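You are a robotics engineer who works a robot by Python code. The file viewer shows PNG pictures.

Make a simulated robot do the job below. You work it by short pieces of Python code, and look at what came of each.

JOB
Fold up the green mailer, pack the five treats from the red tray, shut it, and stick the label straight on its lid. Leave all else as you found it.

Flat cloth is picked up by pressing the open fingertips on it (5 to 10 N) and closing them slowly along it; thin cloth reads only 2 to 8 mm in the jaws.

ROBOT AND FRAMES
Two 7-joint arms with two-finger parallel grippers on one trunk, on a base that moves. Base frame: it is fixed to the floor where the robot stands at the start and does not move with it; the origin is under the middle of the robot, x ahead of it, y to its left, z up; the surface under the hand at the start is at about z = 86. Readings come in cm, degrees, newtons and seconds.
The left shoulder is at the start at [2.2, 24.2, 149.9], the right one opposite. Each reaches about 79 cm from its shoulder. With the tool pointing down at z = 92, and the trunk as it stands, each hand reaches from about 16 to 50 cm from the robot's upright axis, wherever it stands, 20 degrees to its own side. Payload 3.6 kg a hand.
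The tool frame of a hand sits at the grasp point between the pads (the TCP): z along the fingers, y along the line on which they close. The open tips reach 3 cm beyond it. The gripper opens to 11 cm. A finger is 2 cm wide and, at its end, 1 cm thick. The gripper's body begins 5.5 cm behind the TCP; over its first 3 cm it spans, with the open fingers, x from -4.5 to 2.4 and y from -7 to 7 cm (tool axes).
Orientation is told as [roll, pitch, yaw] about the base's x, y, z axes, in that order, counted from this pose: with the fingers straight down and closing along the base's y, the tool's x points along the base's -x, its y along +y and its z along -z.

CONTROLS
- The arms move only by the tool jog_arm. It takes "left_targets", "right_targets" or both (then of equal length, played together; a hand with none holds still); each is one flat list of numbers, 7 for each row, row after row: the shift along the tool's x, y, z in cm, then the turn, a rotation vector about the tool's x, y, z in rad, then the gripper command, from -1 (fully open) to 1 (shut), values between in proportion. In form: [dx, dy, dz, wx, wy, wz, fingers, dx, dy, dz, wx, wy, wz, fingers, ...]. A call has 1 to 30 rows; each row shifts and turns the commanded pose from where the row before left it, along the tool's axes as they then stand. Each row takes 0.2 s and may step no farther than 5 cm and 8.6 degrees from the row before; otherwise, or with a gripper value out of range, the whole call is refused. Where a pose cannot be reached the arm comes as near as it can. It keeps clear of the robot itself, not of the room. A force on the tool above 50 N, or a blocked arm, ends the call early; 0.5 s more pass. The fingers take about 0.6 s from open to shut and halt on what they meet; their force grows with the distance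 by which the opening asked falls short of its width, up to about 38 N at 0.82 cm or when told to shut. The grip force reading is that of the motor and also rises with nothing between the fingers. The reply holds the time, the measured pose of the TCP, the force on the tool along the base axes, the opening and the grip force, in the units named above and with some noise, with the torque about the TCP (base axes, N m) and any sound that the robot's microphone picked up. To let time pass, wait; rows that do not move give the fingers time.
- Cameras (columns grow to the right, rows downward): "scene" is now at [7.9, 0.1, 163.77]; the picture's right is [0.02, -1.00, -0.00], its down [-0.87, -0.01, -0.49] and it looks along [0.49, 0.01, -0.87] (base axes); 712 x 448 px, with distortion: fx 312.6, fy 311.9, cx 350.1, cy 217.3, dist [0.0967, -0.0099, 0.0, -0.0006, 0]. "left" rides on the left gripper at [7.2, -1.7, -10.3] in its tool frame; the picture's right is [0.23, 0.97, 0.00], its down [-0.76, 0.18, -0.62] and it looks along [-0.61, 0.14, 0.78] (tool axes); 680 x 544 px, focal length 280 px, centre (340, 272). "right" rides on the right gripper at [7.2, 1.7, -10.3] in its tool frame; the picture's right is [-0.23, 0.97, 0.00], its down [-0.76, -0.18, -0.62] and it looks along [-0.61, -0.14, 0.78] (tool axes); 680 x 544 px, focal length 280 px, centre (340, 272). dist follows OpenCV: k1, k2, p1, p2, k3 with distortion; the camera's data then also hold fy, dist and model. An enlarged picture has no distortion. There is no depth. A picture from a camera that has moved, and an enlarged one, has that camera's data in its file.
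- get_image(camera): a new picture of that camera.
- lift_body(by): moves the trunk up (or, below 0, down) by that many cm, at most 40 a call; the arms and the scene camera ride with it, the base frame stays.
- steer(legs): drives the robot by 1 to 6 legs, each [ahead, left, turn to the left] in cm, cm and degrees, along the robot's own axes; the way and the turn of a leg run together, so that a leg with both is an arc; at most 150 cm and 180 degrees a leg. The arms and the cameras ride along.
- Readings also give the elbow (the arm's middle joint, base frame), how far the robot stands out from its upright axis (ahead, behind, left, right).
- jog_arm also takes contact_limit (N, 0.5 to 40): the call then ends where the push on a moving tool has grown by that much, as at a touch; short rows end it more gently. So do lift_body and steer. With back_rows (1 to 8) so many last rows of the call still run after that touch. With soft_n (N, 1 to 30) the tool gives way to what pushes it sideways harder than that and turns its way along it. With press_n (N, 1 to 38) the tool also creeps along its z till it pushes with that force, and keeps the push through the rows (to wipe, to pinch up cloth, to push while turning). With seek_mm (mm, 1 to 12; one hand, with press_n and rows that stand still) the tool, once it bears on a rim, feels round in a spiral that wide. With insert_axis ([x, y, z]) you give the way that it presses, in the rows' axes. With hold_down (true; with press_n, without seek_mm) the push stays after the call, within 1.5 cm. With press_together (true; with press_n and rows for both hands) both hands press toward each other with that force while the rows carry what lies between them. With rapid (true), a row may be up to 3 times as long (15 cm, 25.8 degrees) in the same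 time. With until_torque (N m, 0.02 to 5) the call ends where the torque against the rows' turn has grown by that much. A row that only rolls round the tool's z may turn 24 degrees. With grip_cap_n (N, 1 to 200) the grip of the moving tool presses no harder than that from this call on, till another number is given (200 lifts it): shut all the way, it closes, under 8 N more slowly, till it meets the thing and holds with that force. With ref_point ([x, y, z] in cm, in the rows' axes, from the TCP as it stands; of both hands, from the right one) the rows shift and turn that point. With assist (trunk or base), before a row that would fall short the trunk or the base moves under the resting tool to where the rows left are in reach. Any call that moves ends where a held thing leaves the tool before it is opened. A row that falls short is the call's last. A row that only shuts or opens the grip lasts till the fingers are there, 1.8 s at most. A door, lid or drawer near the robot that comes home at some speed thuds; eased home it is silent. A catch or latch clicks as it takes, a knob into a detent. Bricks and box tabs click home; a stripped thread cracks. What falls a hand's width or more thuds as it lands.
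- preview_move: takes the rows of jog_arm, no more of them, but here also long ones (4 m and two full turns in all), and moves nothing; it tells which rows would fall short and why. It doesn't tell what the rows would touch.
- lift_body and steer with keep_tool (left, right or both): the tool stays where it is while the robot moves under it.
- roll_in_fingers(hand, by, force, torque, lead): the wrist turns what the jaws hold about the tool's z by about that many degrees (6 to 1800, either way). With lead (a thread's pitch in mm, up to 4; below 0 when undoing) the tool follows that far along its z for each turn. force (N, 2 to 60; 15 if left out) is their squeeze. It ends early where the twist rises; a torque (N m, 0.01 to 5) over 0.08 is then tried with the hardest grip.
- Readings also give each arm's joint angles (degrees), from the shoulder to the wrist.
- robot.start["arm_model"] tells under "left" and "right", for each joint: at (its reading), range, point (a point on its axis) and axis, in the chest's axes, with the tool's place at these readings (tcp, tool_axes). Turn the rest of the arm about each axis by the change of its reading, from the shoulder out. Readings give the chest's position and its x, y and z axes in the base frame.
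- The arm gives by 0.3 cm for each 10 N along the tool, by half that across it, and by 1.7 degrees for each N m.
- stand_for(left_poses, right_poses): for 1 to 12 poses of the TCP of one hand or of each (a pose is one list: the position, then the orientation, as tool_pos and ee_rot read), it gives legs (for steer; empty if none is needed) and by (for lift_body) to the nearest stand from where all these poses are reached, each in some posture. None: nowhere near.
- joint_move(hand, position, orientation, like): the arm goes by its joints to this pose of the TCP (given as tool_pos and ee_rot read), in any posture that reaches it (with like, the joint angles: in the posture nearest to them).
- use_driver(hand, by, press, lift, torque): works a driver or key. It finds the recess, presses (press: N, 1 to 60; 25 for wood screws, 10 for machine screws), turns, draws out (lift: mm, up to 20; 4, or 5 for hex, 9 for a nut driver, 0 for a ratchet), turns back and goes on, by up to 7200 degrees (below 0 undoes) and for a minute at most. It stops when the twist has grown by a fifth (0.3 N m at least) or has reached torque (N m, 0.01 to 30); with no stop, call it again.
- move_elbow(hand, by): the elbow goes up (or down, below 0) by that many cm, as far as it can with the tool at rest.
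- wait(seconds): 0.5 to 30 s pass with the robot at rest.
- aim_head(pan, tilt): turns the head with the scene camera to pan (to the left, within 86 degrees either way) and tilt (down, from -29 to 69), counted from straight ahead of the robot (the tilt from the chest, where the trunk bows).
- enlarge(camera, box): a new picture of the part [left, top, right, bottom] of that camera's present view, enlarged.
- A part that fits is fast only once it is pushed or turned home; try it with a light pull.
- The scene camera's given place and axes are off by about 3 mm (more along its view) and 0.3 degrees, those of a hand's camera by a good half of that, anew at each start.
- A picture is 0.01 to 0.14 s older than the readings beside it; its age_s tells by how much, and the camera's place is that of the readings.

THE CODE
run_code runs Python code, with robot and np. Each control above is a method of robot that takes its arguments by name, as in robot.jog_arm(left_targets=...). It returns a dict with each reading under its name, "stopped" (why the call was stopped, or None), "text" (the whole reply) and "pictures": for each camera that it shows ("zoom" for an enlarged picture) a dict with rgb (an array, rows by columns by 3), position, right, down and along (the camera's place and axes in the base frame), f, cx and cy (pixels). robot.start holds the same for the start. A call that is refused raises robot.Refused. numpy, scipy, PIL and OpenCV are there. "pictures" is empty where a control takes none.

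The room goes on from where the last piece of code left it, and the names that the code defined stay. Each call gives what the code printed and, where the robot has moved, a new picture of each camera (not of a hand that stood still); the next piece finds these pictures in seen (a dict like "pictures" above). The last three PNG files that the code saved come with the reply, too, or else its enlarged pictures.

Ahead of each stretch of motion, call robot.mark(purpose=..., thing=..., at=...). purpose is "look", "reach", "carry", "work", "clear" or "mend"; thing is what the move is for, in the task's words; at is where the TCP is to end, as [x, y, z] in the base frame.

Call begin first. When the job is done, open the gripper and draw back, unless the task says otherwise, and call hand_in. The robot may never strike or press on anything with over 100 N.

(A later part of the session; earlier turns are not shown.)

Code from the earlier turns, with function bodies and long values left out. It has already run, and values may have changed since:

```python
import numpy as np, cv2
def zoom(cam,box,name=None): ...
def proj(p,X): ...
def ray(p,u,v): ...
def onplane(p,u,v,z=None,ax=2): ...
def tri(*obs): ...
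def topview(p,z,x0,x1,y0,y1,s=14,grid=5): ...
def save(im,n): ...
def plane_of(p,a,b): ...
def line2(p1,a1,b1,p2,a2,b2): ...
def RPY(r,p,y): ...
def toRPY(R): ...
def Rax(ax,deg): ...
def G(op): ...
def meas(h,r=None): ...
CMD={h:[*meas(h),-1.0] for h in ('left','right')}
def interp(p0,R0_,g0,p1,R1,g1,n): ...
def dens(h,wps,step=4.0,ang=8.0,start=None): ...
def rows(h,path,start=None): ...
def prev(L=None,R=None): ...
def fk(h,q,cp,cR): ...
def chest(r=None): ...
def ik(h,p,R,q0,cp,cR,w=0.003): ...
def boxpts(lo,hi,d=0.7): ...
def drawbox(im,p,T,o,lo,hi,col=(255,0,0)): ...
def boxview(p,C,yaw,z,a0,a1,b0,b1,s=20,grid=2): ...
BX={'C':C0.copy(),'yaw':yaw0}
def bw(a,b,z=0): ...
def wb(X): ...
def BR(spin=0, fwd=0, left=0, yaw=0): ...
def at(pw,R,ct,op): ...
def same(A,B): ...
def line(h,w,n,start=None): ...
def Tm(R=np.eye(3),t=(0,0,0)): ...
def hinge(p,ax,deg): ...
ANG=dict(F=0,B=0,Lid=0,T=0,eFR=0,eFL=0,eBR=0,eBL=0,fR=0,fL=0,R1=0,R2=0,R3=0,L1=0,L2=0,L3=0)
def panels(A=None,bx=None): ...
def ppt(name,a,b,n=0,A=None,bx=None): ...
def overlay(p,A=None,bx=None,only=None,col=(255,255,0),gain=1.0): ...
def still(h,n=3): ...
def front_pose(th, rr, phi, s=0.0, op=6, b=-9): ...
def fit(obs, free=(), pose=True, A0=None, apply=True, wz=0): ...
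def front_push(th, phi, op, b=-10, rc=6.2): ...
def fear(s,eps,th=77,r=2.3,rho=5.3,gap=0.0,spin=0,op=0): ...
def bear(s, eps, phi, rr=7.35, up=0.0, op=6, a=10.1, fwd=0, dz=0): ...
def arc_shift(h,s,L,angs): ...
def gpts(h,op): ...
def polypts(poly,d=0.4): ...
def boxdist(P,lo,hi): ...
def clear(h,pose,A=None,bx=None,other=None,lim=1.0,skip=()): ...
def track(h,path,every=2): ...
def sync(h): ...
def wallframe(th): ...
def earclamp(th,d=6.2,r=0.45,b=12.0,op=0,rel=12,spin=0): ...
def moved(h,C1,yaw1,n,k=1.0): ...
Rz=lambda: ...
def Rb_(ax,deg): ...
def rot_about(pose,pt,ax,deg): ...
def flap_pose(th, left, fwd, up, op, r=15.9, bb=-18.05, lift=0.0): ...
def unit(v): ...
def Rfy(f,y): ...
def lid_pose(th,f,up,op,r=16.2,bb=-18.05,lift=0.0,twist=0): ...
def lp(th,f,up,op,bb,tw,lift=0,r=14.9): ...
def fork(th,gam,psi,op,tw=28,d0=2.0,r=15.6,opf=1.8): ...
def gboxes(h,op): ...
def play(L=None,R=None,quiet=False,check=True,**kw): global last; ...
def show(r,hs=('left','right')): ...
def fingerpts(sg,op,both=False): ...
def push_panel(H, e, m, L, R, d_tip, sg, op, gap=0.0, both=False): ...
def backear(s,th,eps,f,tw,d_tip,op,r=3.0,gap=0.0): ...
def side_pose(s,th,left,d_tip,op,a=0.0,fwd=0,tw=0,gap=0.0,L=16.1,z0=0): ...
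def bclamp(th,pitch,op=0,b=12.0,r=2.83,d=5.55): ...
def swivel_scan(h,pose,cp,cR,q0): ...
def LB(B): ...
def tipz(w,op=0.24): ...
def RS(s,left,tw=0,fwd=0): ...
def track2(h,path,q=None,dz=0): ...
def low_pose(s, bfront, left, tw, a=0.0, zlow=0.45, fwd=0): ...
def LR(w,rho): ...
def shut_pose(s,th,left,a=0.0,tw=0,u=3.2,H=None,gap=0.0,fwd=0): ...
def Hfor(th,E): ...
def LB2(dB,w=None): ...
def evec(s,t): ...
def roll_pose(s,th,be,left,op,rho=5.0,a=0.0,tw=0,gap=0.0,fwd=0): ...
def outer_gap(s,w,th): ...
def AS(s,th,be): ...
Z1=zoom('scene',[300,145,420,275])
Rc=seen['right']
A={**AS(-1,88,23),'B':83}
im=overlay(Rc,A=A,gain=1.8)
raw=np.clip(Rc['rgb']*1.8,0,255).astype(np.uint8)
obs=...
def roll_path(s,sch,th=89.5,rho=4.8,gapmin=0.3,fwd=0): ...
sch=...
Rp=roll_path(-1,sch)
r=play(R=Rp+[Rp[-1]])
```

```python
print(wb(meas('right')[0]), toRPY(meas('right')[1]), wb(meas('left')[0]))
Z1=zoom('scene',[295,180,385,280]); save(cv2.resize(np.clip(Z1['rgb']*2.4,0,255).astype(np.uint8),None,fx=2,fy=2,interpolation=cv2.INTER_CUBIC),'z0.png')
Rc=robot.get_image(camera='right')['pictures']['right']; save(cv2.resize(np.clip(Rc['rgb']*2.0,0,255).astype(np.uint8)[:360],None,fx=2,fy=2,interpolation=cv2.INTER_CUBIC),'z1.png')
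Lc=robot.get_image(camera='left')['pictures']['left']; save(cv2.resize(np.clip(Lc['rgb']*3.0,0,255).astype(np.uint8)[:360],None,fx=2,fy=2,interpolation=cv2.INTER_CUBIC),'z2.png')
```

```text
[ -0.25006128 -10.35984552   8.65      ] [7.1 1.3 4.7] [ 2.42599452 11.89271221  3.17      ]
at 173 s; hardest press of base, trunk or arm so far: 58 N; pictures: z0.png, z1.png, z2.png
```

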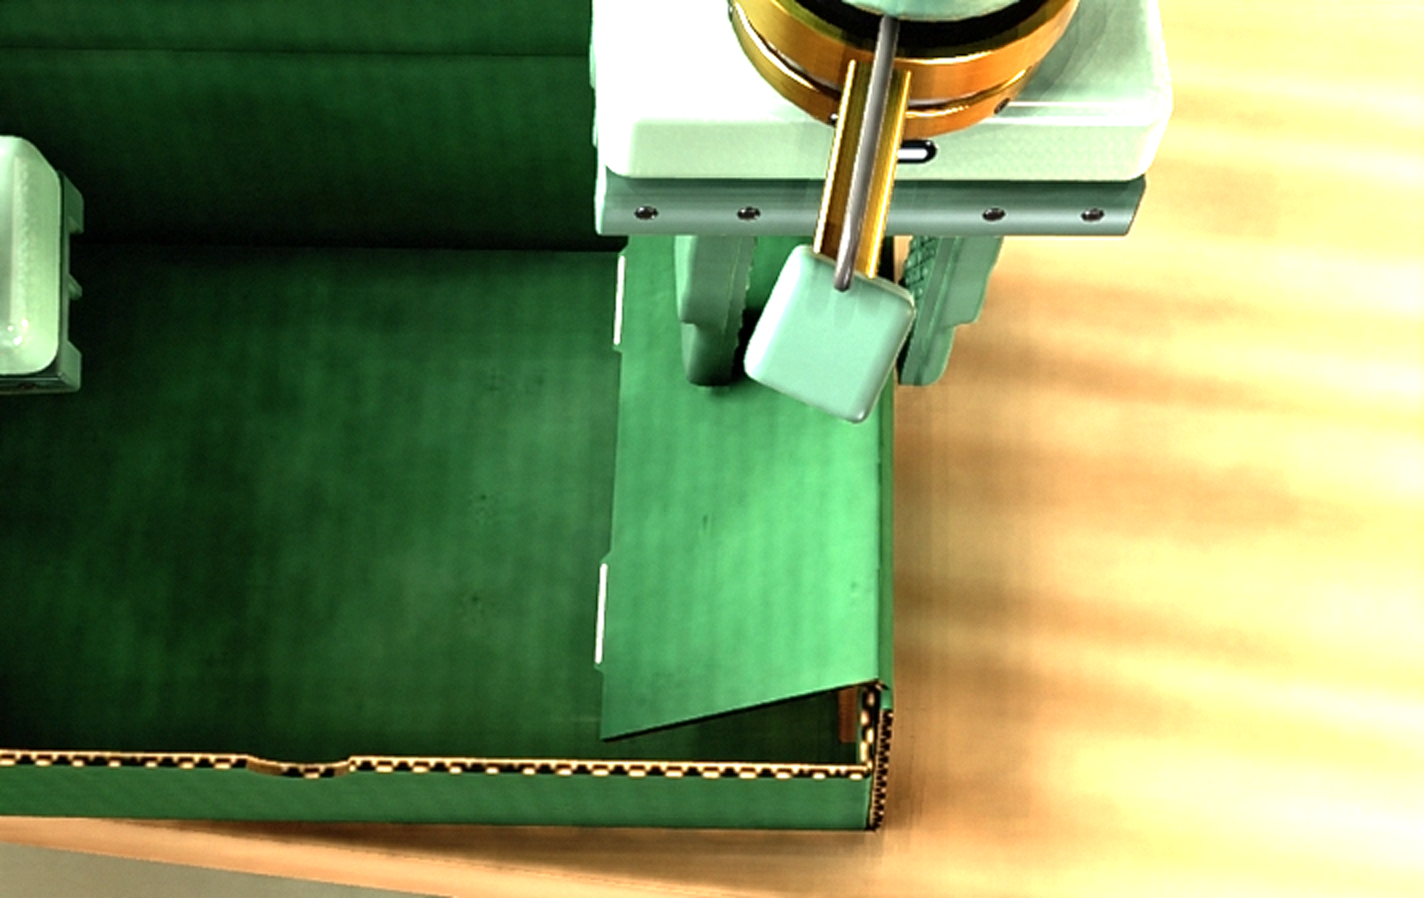

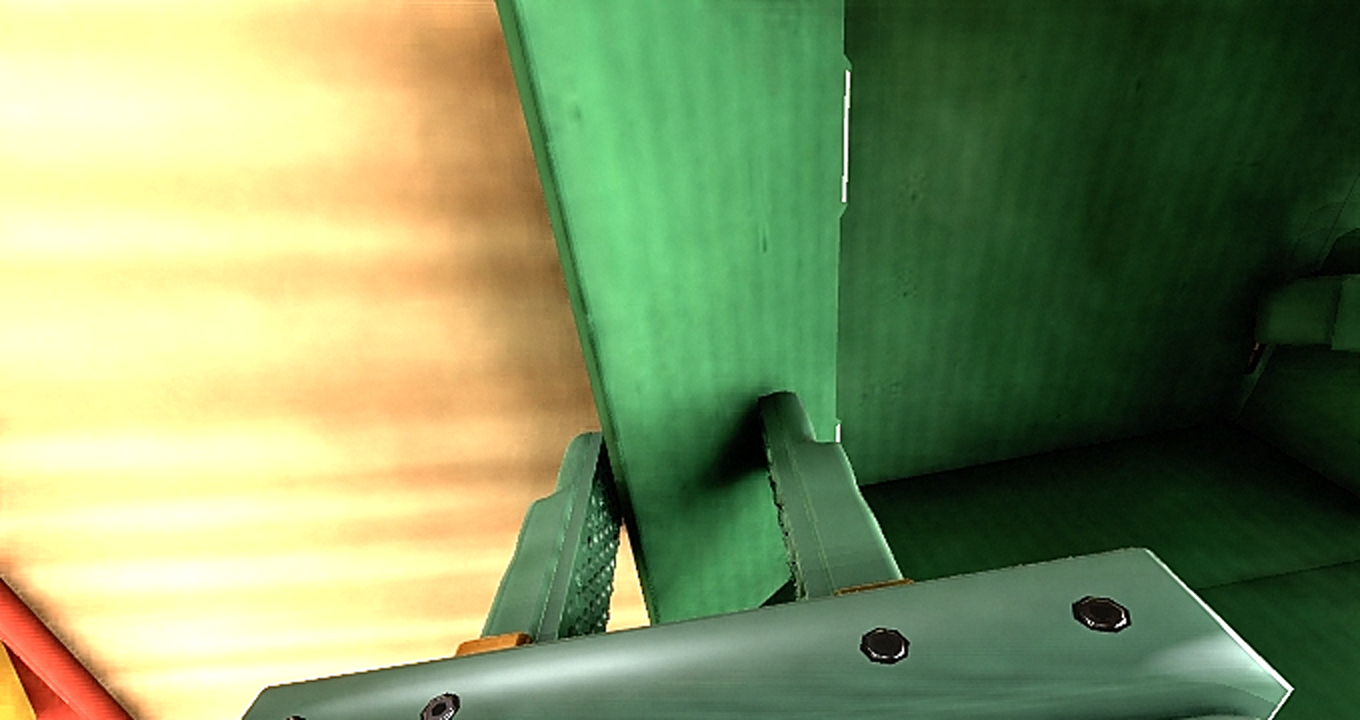

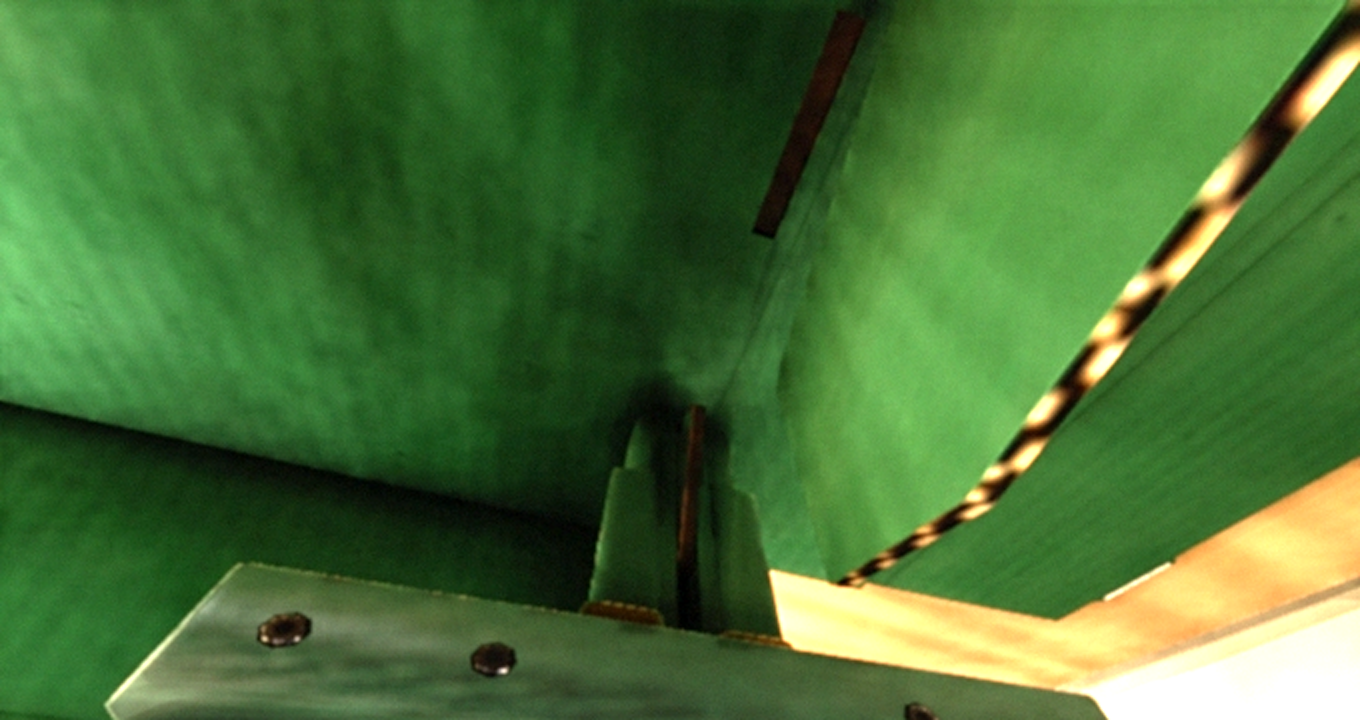

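```python
Za=zoom('scene',[346,243,370,267]); save(cv2.resize(np.clip(Za['rgb']*2.2,0,255).astype(np.uint8),None,fx=1.5,fy=1.5,interpolation=cv2.INTER_CUBIC),'z0.png')
Zb=zoom('right',[290,200,450,330]); save(cv2.resize(np.clip(Zb['rgb']*3,0,255).astype(np.uint8),None,fx=1.5,fy=1.5,interpolation=cv2.INTER_CUBIC),'z1.png')
Zc=zoom('right',[230,0,350,100]); save(cv2.resize(np.clip(Zc['rgb']*2,0,255).astype(np.uint8),None,fx=1.2,fy=1.2,interpolation=cv2.INTER_CUBIC),'z2.png')
S=seen['scene']
obs=[(Z1,301.5,369,'R3',-7.2,-28.15),(Z1,439,340,'R3',-7.5,-20.65),(Z1,445,356,'R1',-7.93,-20.05),(Z1,434,386,'F',-15.5,-11.95),(Z1,438,414,'base',-7.9,-12.2),(Z1,0,380,'F',-15.5,None)][:5]
obs+=[(Z1,299,332,'R3',-5.5,-28.45),(Z1,301,282,'R3',-2.75,-28.45),(Z1,307,173,'R3',2.75,-28.45),(Z1,310,127,'R3',5.5,-28.45),(Rc,425,35,'R3',-5.5,-28.45),(Rc,423,101,'R3',-2.75,-28.45),(Rc,420,212,'R3',2.75,-28.45),(Z1,150,383,'F',-15.5,0),(Rc,615,210,'base',7.9,12.0),(Lc,427,7,'base',-2.75,11.55)][:8]
A,bx=fit(obs,free=('F','R1','R2','R3'),A0={'R1':90,'R2':20,'R3':100},apply=False)
```

```text
C [39.03  1.89 86.22] yaw -0.19 {'F': np.float64(79.0), 'R1': np.float64(88.3), 'R2': np.float64(30.0), 'R3': np.float64(96.0)} res [0.08 0.09 0.09 0.05 0.07 0.1  0.15 0.12 0.01 0.12 0.17 0.15 0.06]
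at 173 s; hardest press of base, trunk or arm so far: 58 N; pictures: z0.png, z1.png, z2.png
```

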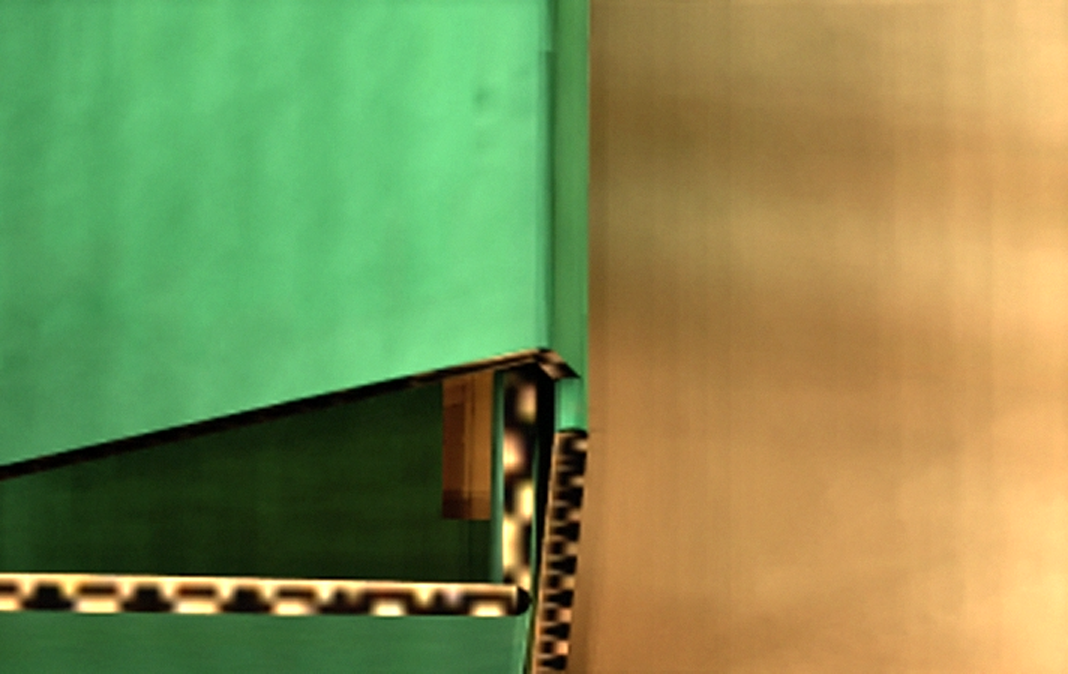

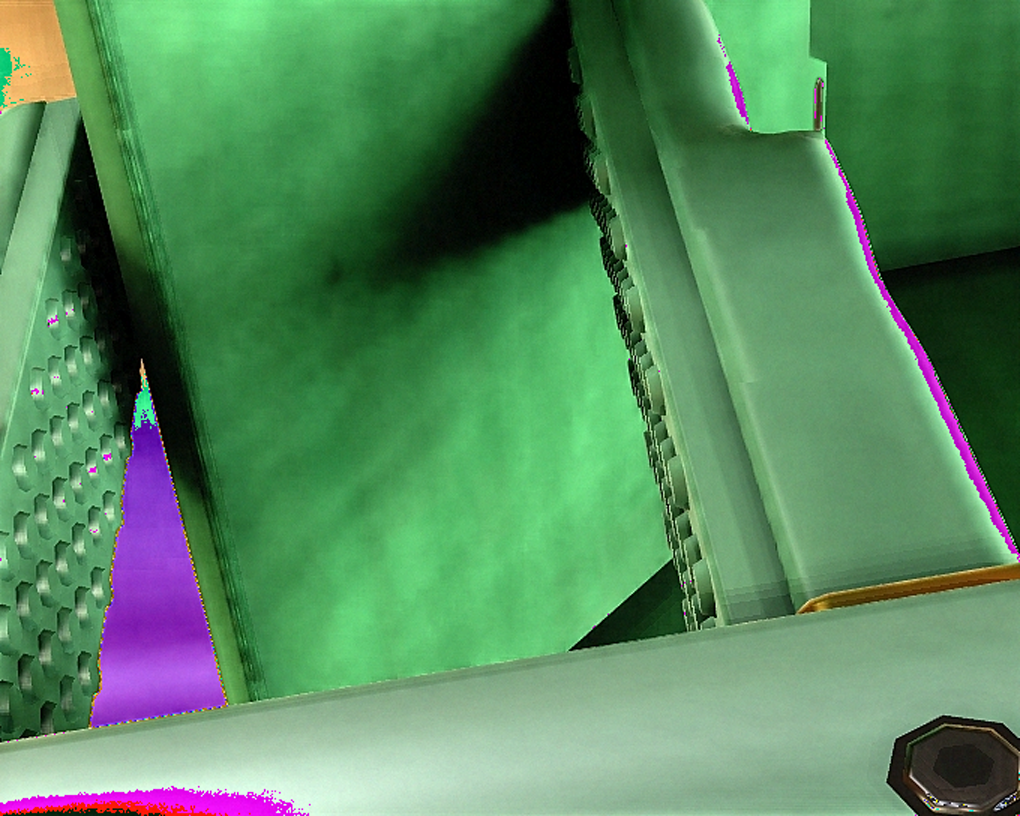

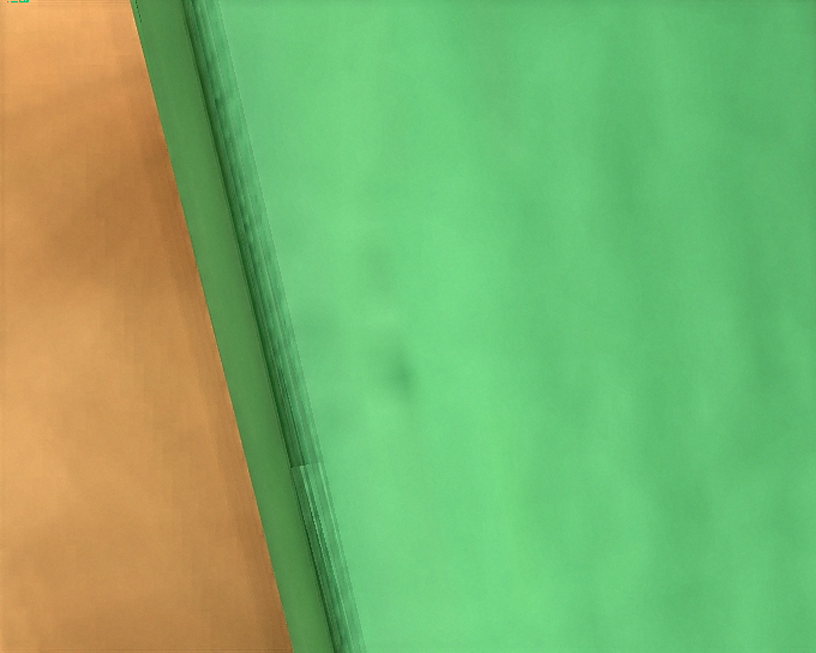

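```python
BX.update(bx); ANG.update({k:A[k] for k in ('F','R1','R2','R3')})
Z3=zoom('scene',[185,75,395,235]); im=overlay(Z3,gain=2.4); raw=np.clip(Z3['rgb']*2.4,0,255).astype(np.uint8)
save(cv2.resize((0.3*im+0.7*raw).astype(np.uint8),None,fx=2,fy=2,interpolation=cv2.INTER_CUBIC),'z0.png')
im=overlay(Rc,gain=2.0); raw=np.clip(Rc['rgb']*2.0,0,255).astype(np.uint8); save(cv2.resize((0.3*im+0.7*raw).astype(np.uint8)[:360],None,fx=2,fy=2,interpolation=cv2.INTER_CUBIC),'z1.png')
print(wb(meas('left')[0]),wb(meas('right')[0]),ANG['B'])
```

```text
[ 2.6360924  11.39916788  3.17      ] [  1.94882466 -11.00318162   8.65      ] 84.26934216877167
at 173 s; hardest press of base, trunk or arm so far: 58 N; pictures: z0.png, z1.png
```

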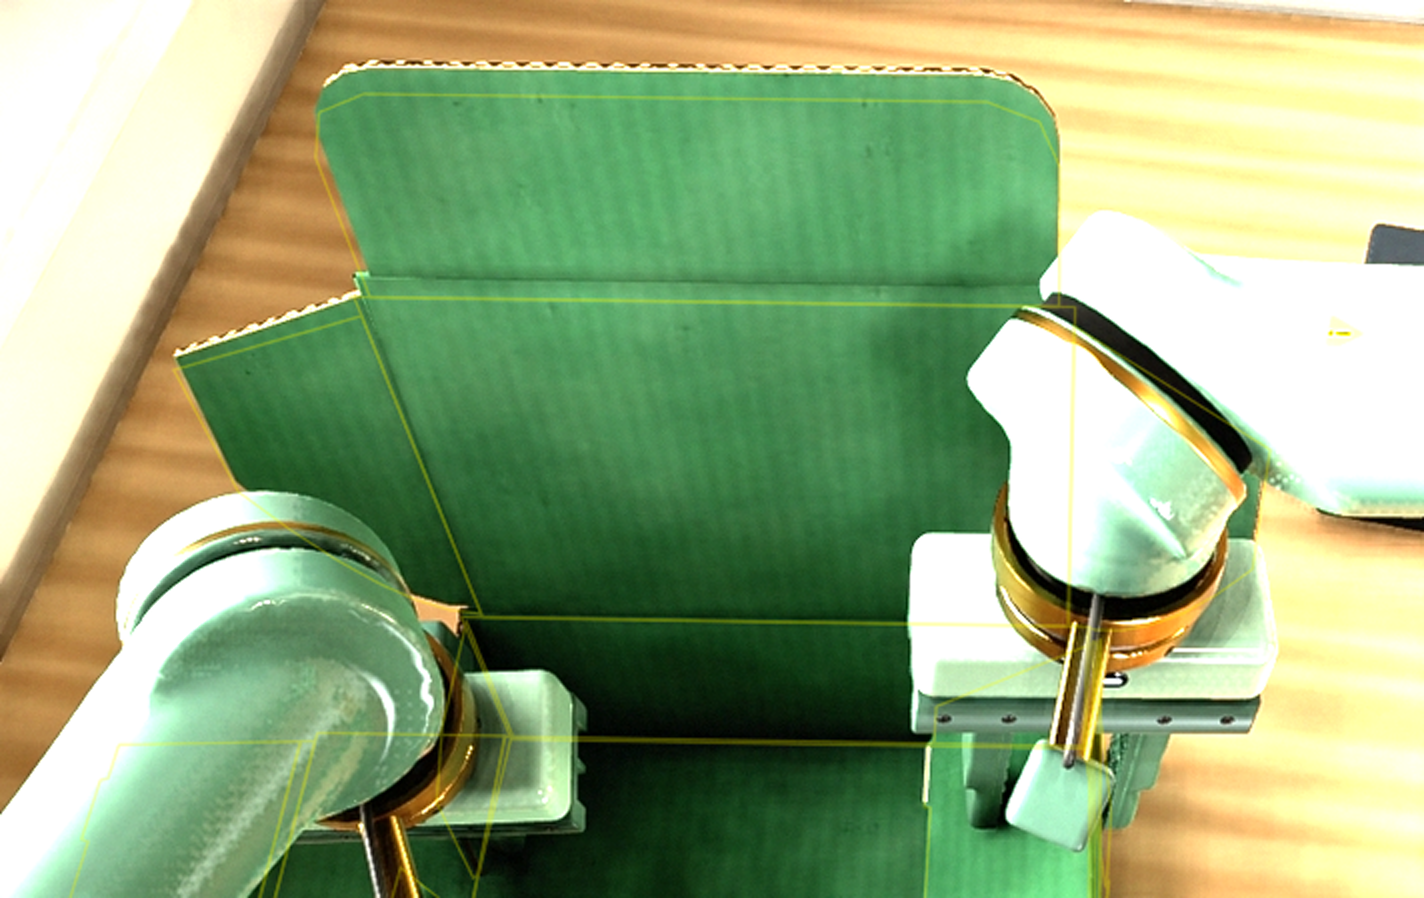

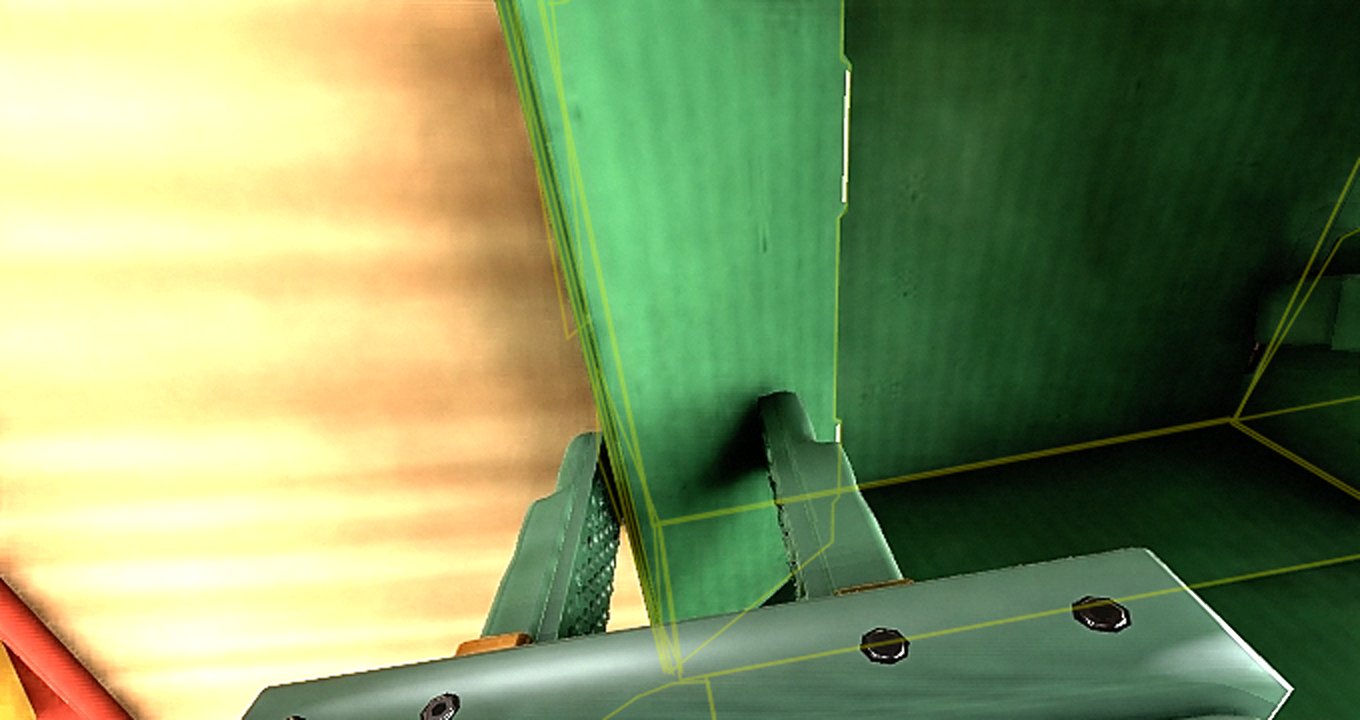

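```python
ANG['B']=83
sync('left'); sync('right')
robot.mark(purpose='mend',thing='mailer right inner panel',at=[float(v) for v in roll_pose(-1,88,92,25,6.4,5.2,0.3)[0]])
r=play(L=still('left',3),press_n=22,hold_down=True)
def roll_pose2(s,th,be,l,rho,a,gap_out=0.05,tw=0,fwd=0):
    op=6.0
    for _ in range(3):
        w=roll_pose(s,th,be,l,op,rho,a,tw,fwd=fwd); op-=(outer_gap(s,w,th)[0]-gap_out)/np.cos(np.radians(l))
    return roll_pose(s,th,be,l,op,rho,a,tw,fwd=fwd)
p,R,g=CMD['right']
back=[(p+[0,0,0.1],R,G(4.4))]*2+[roll_pose2(-1,88,be,l,rho,a) for be,l,rho,a in ((118,11,4.2,1.7),(110,16,4.6,1.3),(101,21,4.9,0.8),(92,25,5.2,0.3))]
for w in back: print(wb(w[0]).round(2),round((1-w[2])*5.5,1))
r=play(R=back+[back[-1]]); print(r['left_force'],r['left_wrist_torque'])
```

```text
t 174.5 stopped: None
  left [41.69, 13.28, 89.37] [0.5, -15.6, 3.5] F [-9.6, 2.5, 21.5] T [0.1, 0.03, -0.01] op 0.23 gf 38.0 elb [10.5, 25.1, 107.36]
  > hardest press of base, trunk or arm so far: 58 N
  > stops so far: 2, the hardest at 51 N
[  1.9  -10.97   8.63] 4.4
[  1.9  -10.97   8.63] 4.4
[  1.7  -10.93   8.85] 4.5
[  1.3  -10.9    8.97] 5.2
[  0.8  -10.94   9.26] 5.8
[  0.3  -10.98   9.68] 6.3
t 176.9 stopped: None
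  right [39.42, -9.14, 95.77] [23.8, -0.4, 0.3] F [-0.7, -0.8, 1.2] T [0.02, 0.0, 0.02] op 6.37 gf 0.5 elb [28.4, -42.78, 120.51]
  > hardest press of base, trunk or arm so far: 58 N
  > stops so far: 2, the hardest at 51 N
[-6.8, 1.7, 21.3] [0.09, -0.02, -0.04]
at 177 s; hardest press of base, trunk or arm so far: 58 N; pictures: scene, right
```

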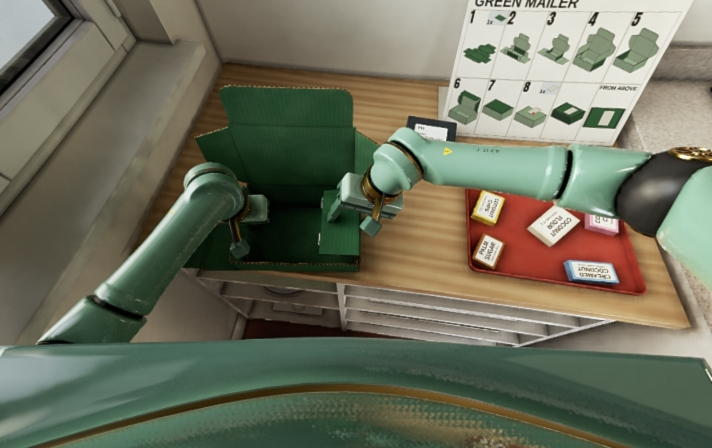

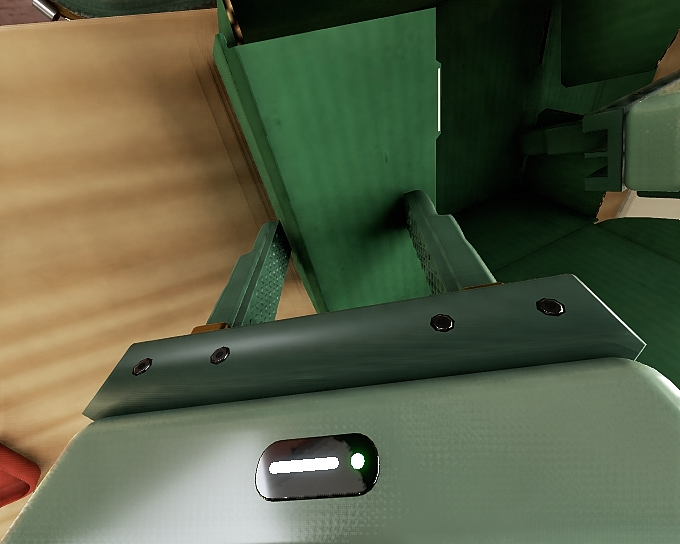

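```python
def br(im,g): return np.clip(im.astype(float)*g,0,255).astype(np.uint8)
def big(im,f): return cv2.resize(im,None,fx=f,fy=f,interpolation=cv2.INTER_CUBIC)
Z1=zoom('scene',[300,165,385,280]); save(big(br(Z1['rgb'],2.4),2),'z0.png')
Zb=zoom('right',[195,0,295,80]); save(big(br(Zb['rgb'],2.5),1.3),'z1.png')
Zc=zoom('right',[480,0,680,240]); save(big(br(Zc['rgb'],3),1.5),'z2.png'); Rc=seen['right']
```

```text
at 177 s; hardest press of base, trunk or arm so far: 58 N; pictures: z0.png, z1.png, z2.png
```

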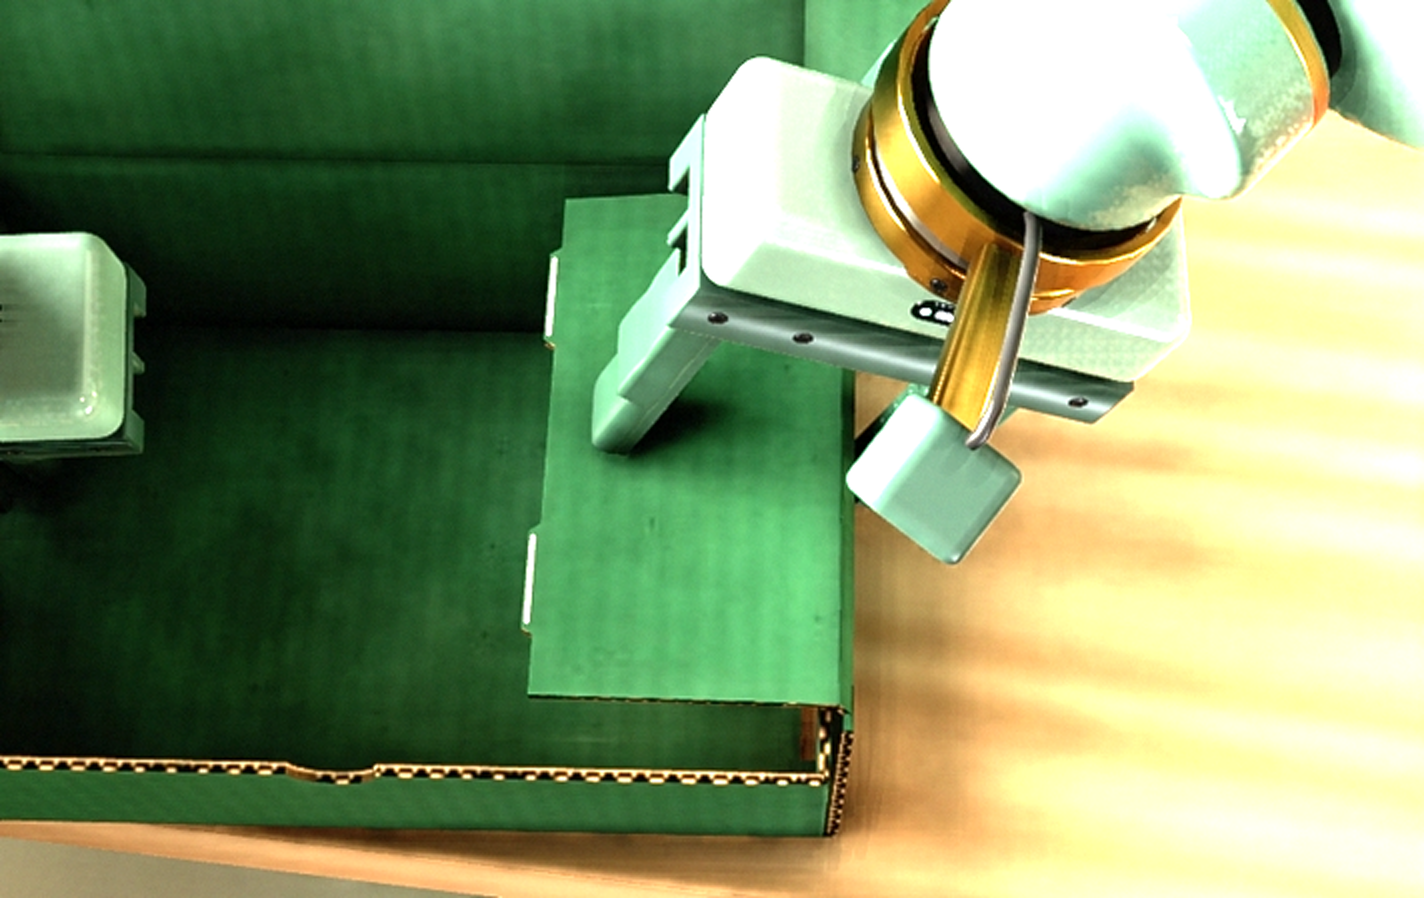

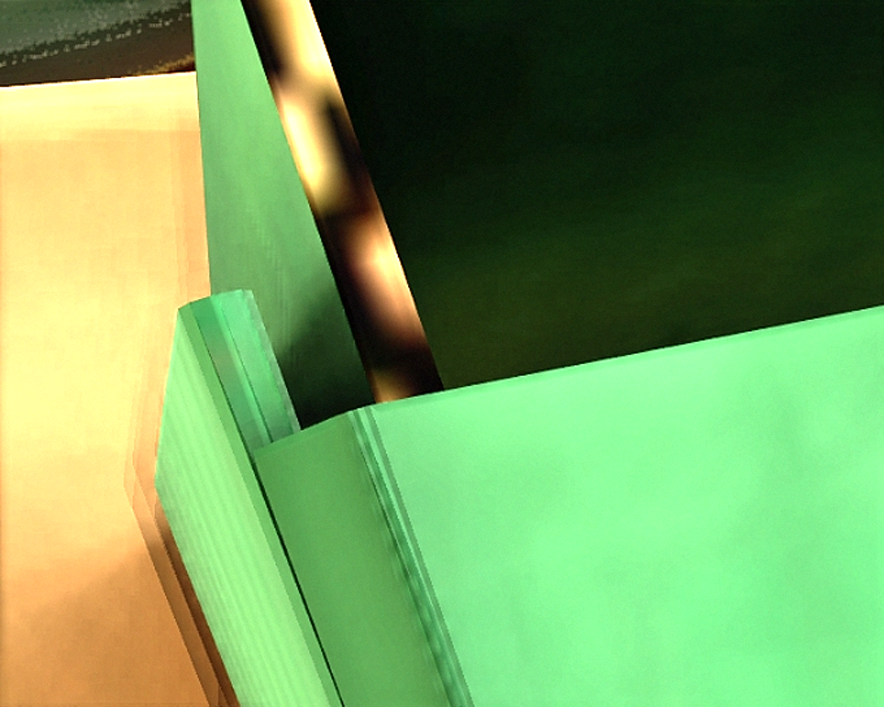

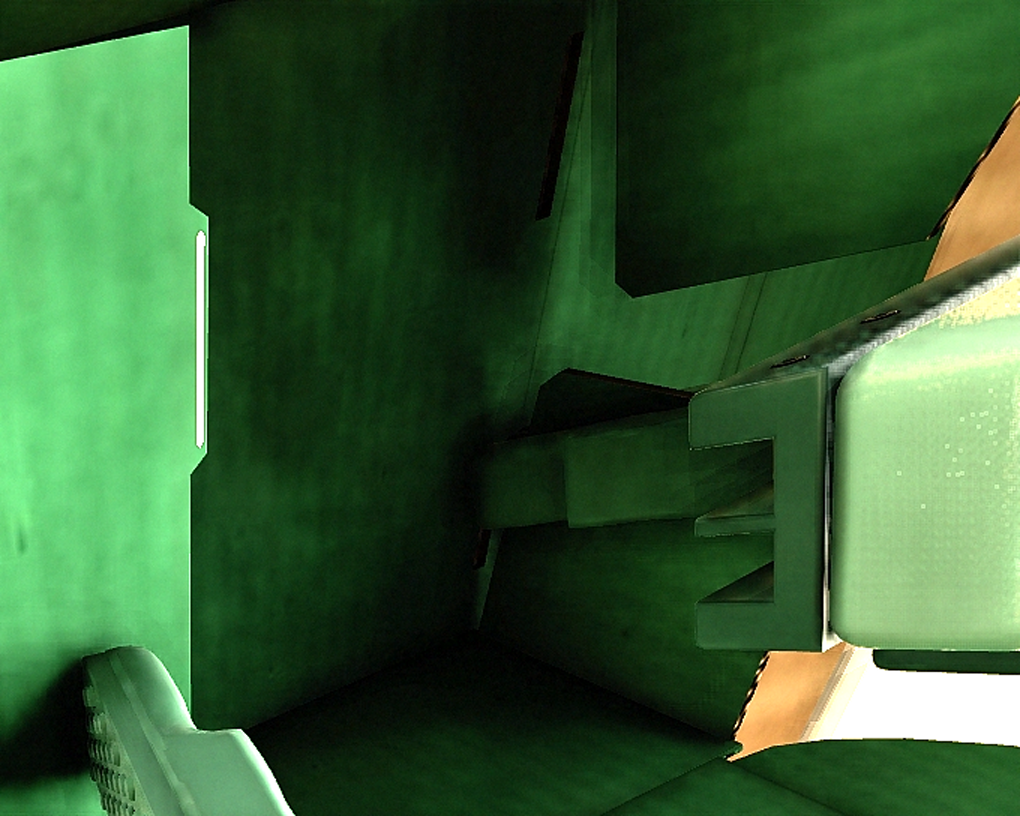

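```python
sync('right'); CMD['right'][2]=G(6.35)
down=[roll_pose2(-1,88,be,l,rho,0.3) for be,l,rho in ((100,22,5.15),(108,19,5.1),(116,16,5.05),(124,13,5.0),(131,11,4.95),(138,9,4.9),(145,7,4.85))]
for w in down: print(wb(w[0]).round(2),round((1-w[2])*5.5,1))
robot.mark(purpose='work',thing='mailer right inner panel',at=[float(v) for v in down[-1][0]])
r=play(R=down+[down[-1]],contact_limit=10,grip_cap_n=12); print(r['left_force'],r['left_wrist_torque']); print(wb(meas('right')[0]))
```

```text
[  0.3  -10.86   9.19] 6.1
[  0.3  -10.78   8.72] 5.8
[  0.3  -10.75   8.27] 5.4
[  0.3  -10.76   7.86] 5.0
[  0.3  -10.84   7.5 ] 4.6
[  0.3  -10.94   7.18] 4.1
[  0.3  -11.06   6.9 ] 3.6
t 179.3 stopped: stopped in row 8 (right hand): the force on the tool changed by as much as was asked; the commanded pose now lies on the row's line, as far along as the tool got
  right [39.29, -8.98, 93.31] [7.6, -0.1, -0.1] F [1.0, 0.5, 0.4] T [-0.02, 0.08, -0.02] op 4.21 gf 8.5 elb [30.93, -37.37, 122.07]
  > hardest press of base, trunk or arm so far: 58 N
  > stops so far: 2, the hardest at 51 N
[-6.0, 2.3, 21.3] [0.11, 0.07, -0.02]
[  0.2983788  -10.86853957   7.09      ]
at 179 s; hardest press of base, trunk or arm so far: 58 N; pictures: scene, right
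```

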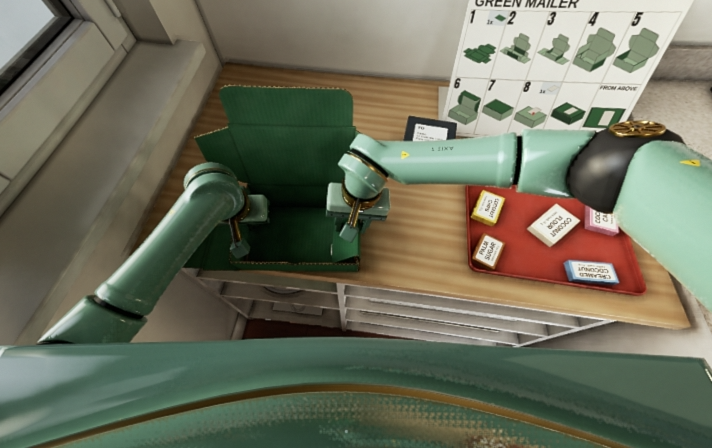

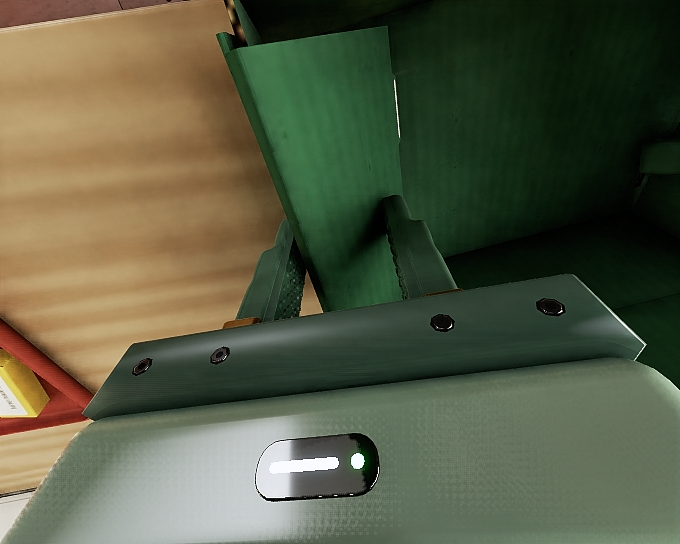

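```python
Z1=zoom('scene',[310,200,385,280]); save(big(br(Z1['rgb'],2.4),2),'z0.png')
Zb=zoom('right',[200,0,290,72]); save(big(br(Zb['rgb'],2.5),1.3),'z1.png'); Rc=seen['right']
Za=zoom('scene',[346,243,370,267]); save(big(br(Za['rgb'],2.2),1.5),'z2.png')
```

```text
at 179 s; hardest press of base, trunk or arm so far: 58 N; pictures: z0.png, z1.png, z2.png
```

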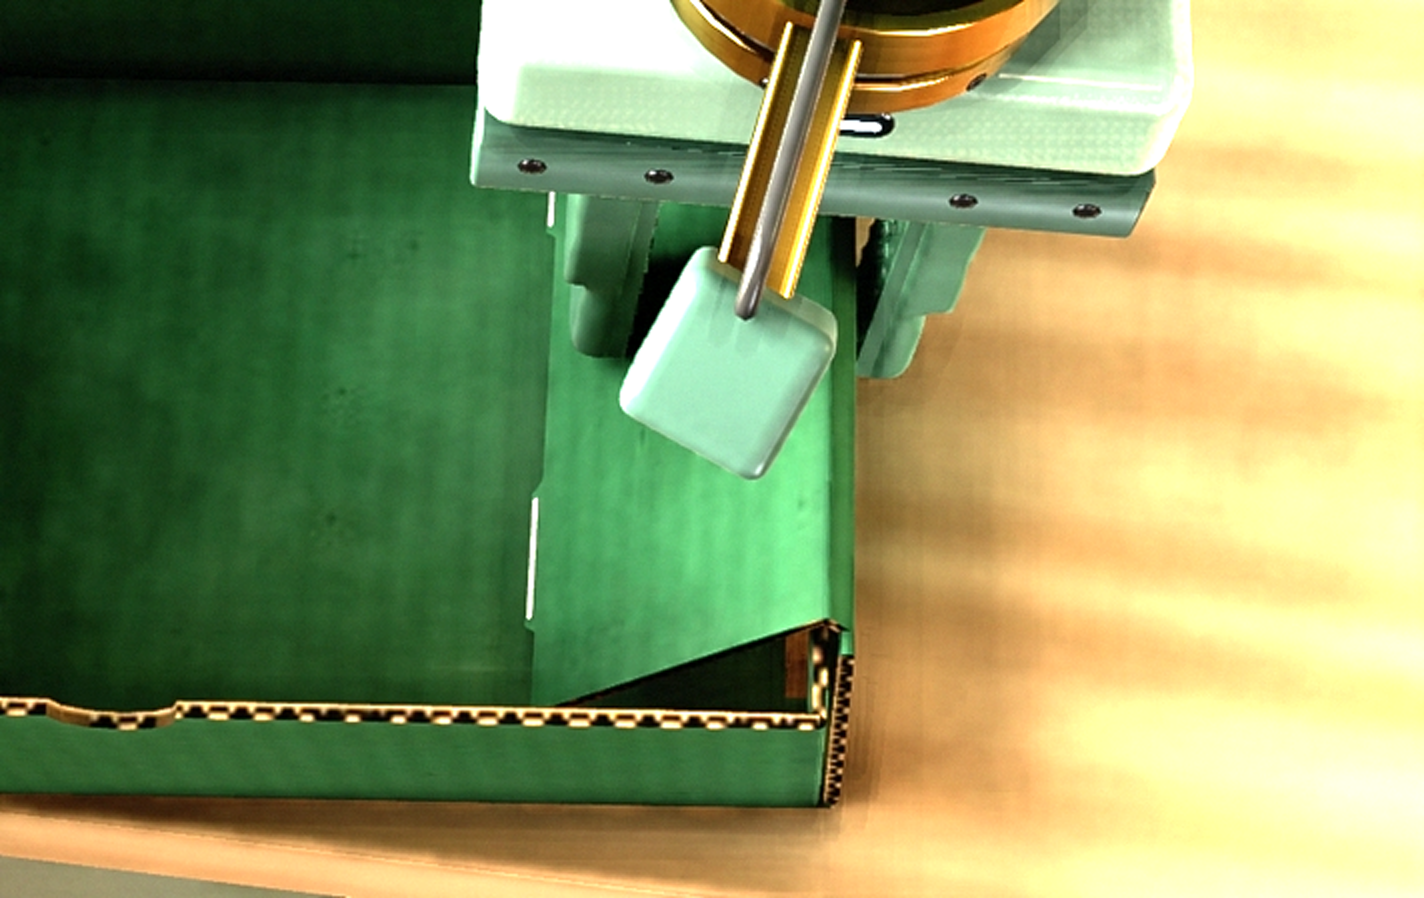

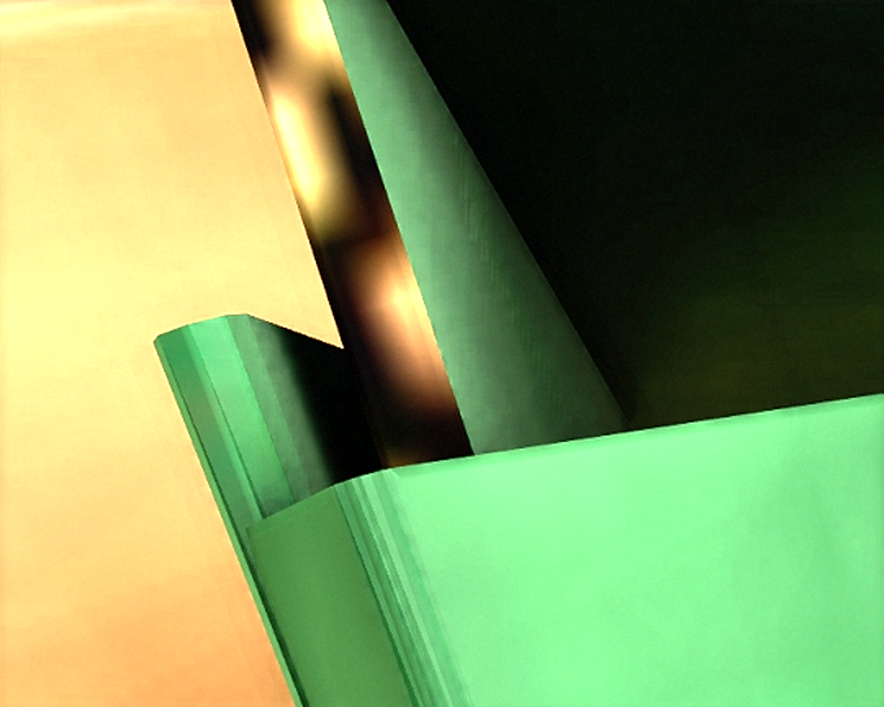

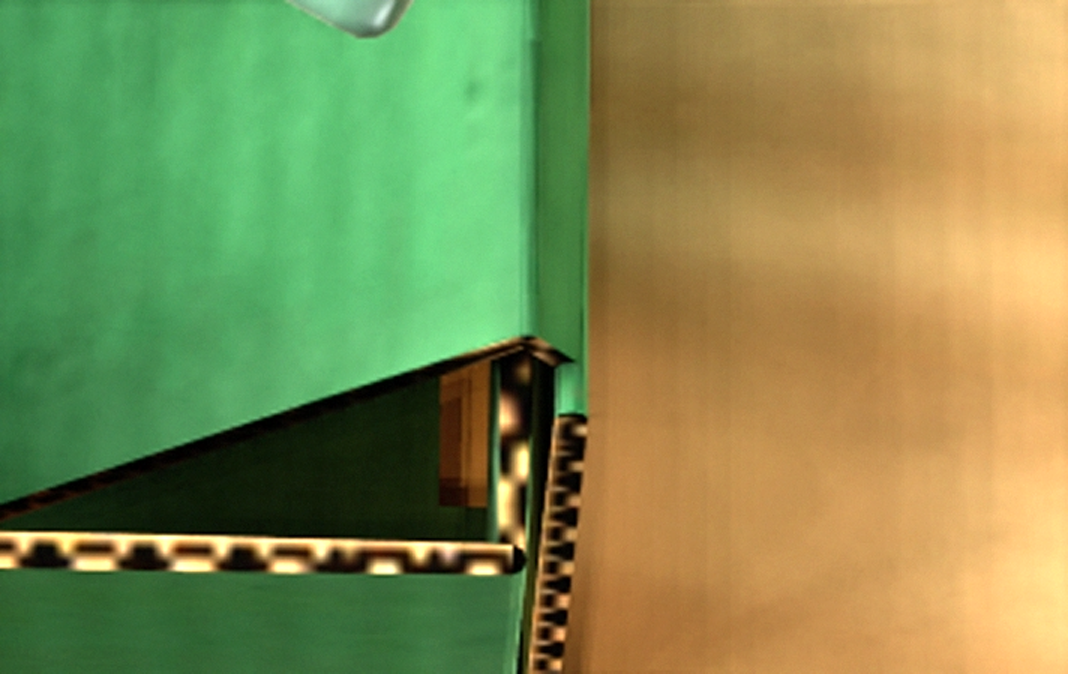

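```python
sync('right'); CMD['right'][2]=G(3.9)
down=[roll_pose2(-1,th,be,l,rho,0.3) for th,be,l,rho in ((88.3,143,7,4.85),(88.5,149,5.5,4.85),(88.8,155,4,4.85),(89,161,2.5,4.85))]
for w in down: print(wb(w[0]).round(2),round((1-w[2])*5.5,1))
r=play(R=down+[down[-1]]*2,contact_limit=22,grip_cap_n=200); print(r['left_force'],r['left_wrist_torque']); print(wb(meas('right')[0]))
Za=zoom('scene',[346,243,370,267]); save(big(br(Za['rgb'],2.2),1.2),'z2.png')
```

```text
[  0.3  -10.98   6.99] 3.8
[  0.3  -11.08   6.72] 3.4
[  0.3  -11.2    6.48] 2.9
[  0.3  -11.33   6.29] 2.5
t 180.7 stopped: None
  right [39.16, -9.3, 93.29] [2.4, -0.4, -0.4] F [-2.8, -1.2, 13.0] T [-0.14, 0.02, -0.05] op 3.02 gf 30.5 elb [30.91, -35.62, 122.73]
  > hardest press of base, trunk or arm so far: 58 N
  > stops so far: 2, the hardest at 51 N
[-6.4, 1.4, 21.6] [0.19, 0.06, -0.02]
[  0.16941846 -11.18895997   7.07      ]
at 181 s; hardest press of base, trunk or arm so far: 58 N; pictures: scene, right, z2.png
```

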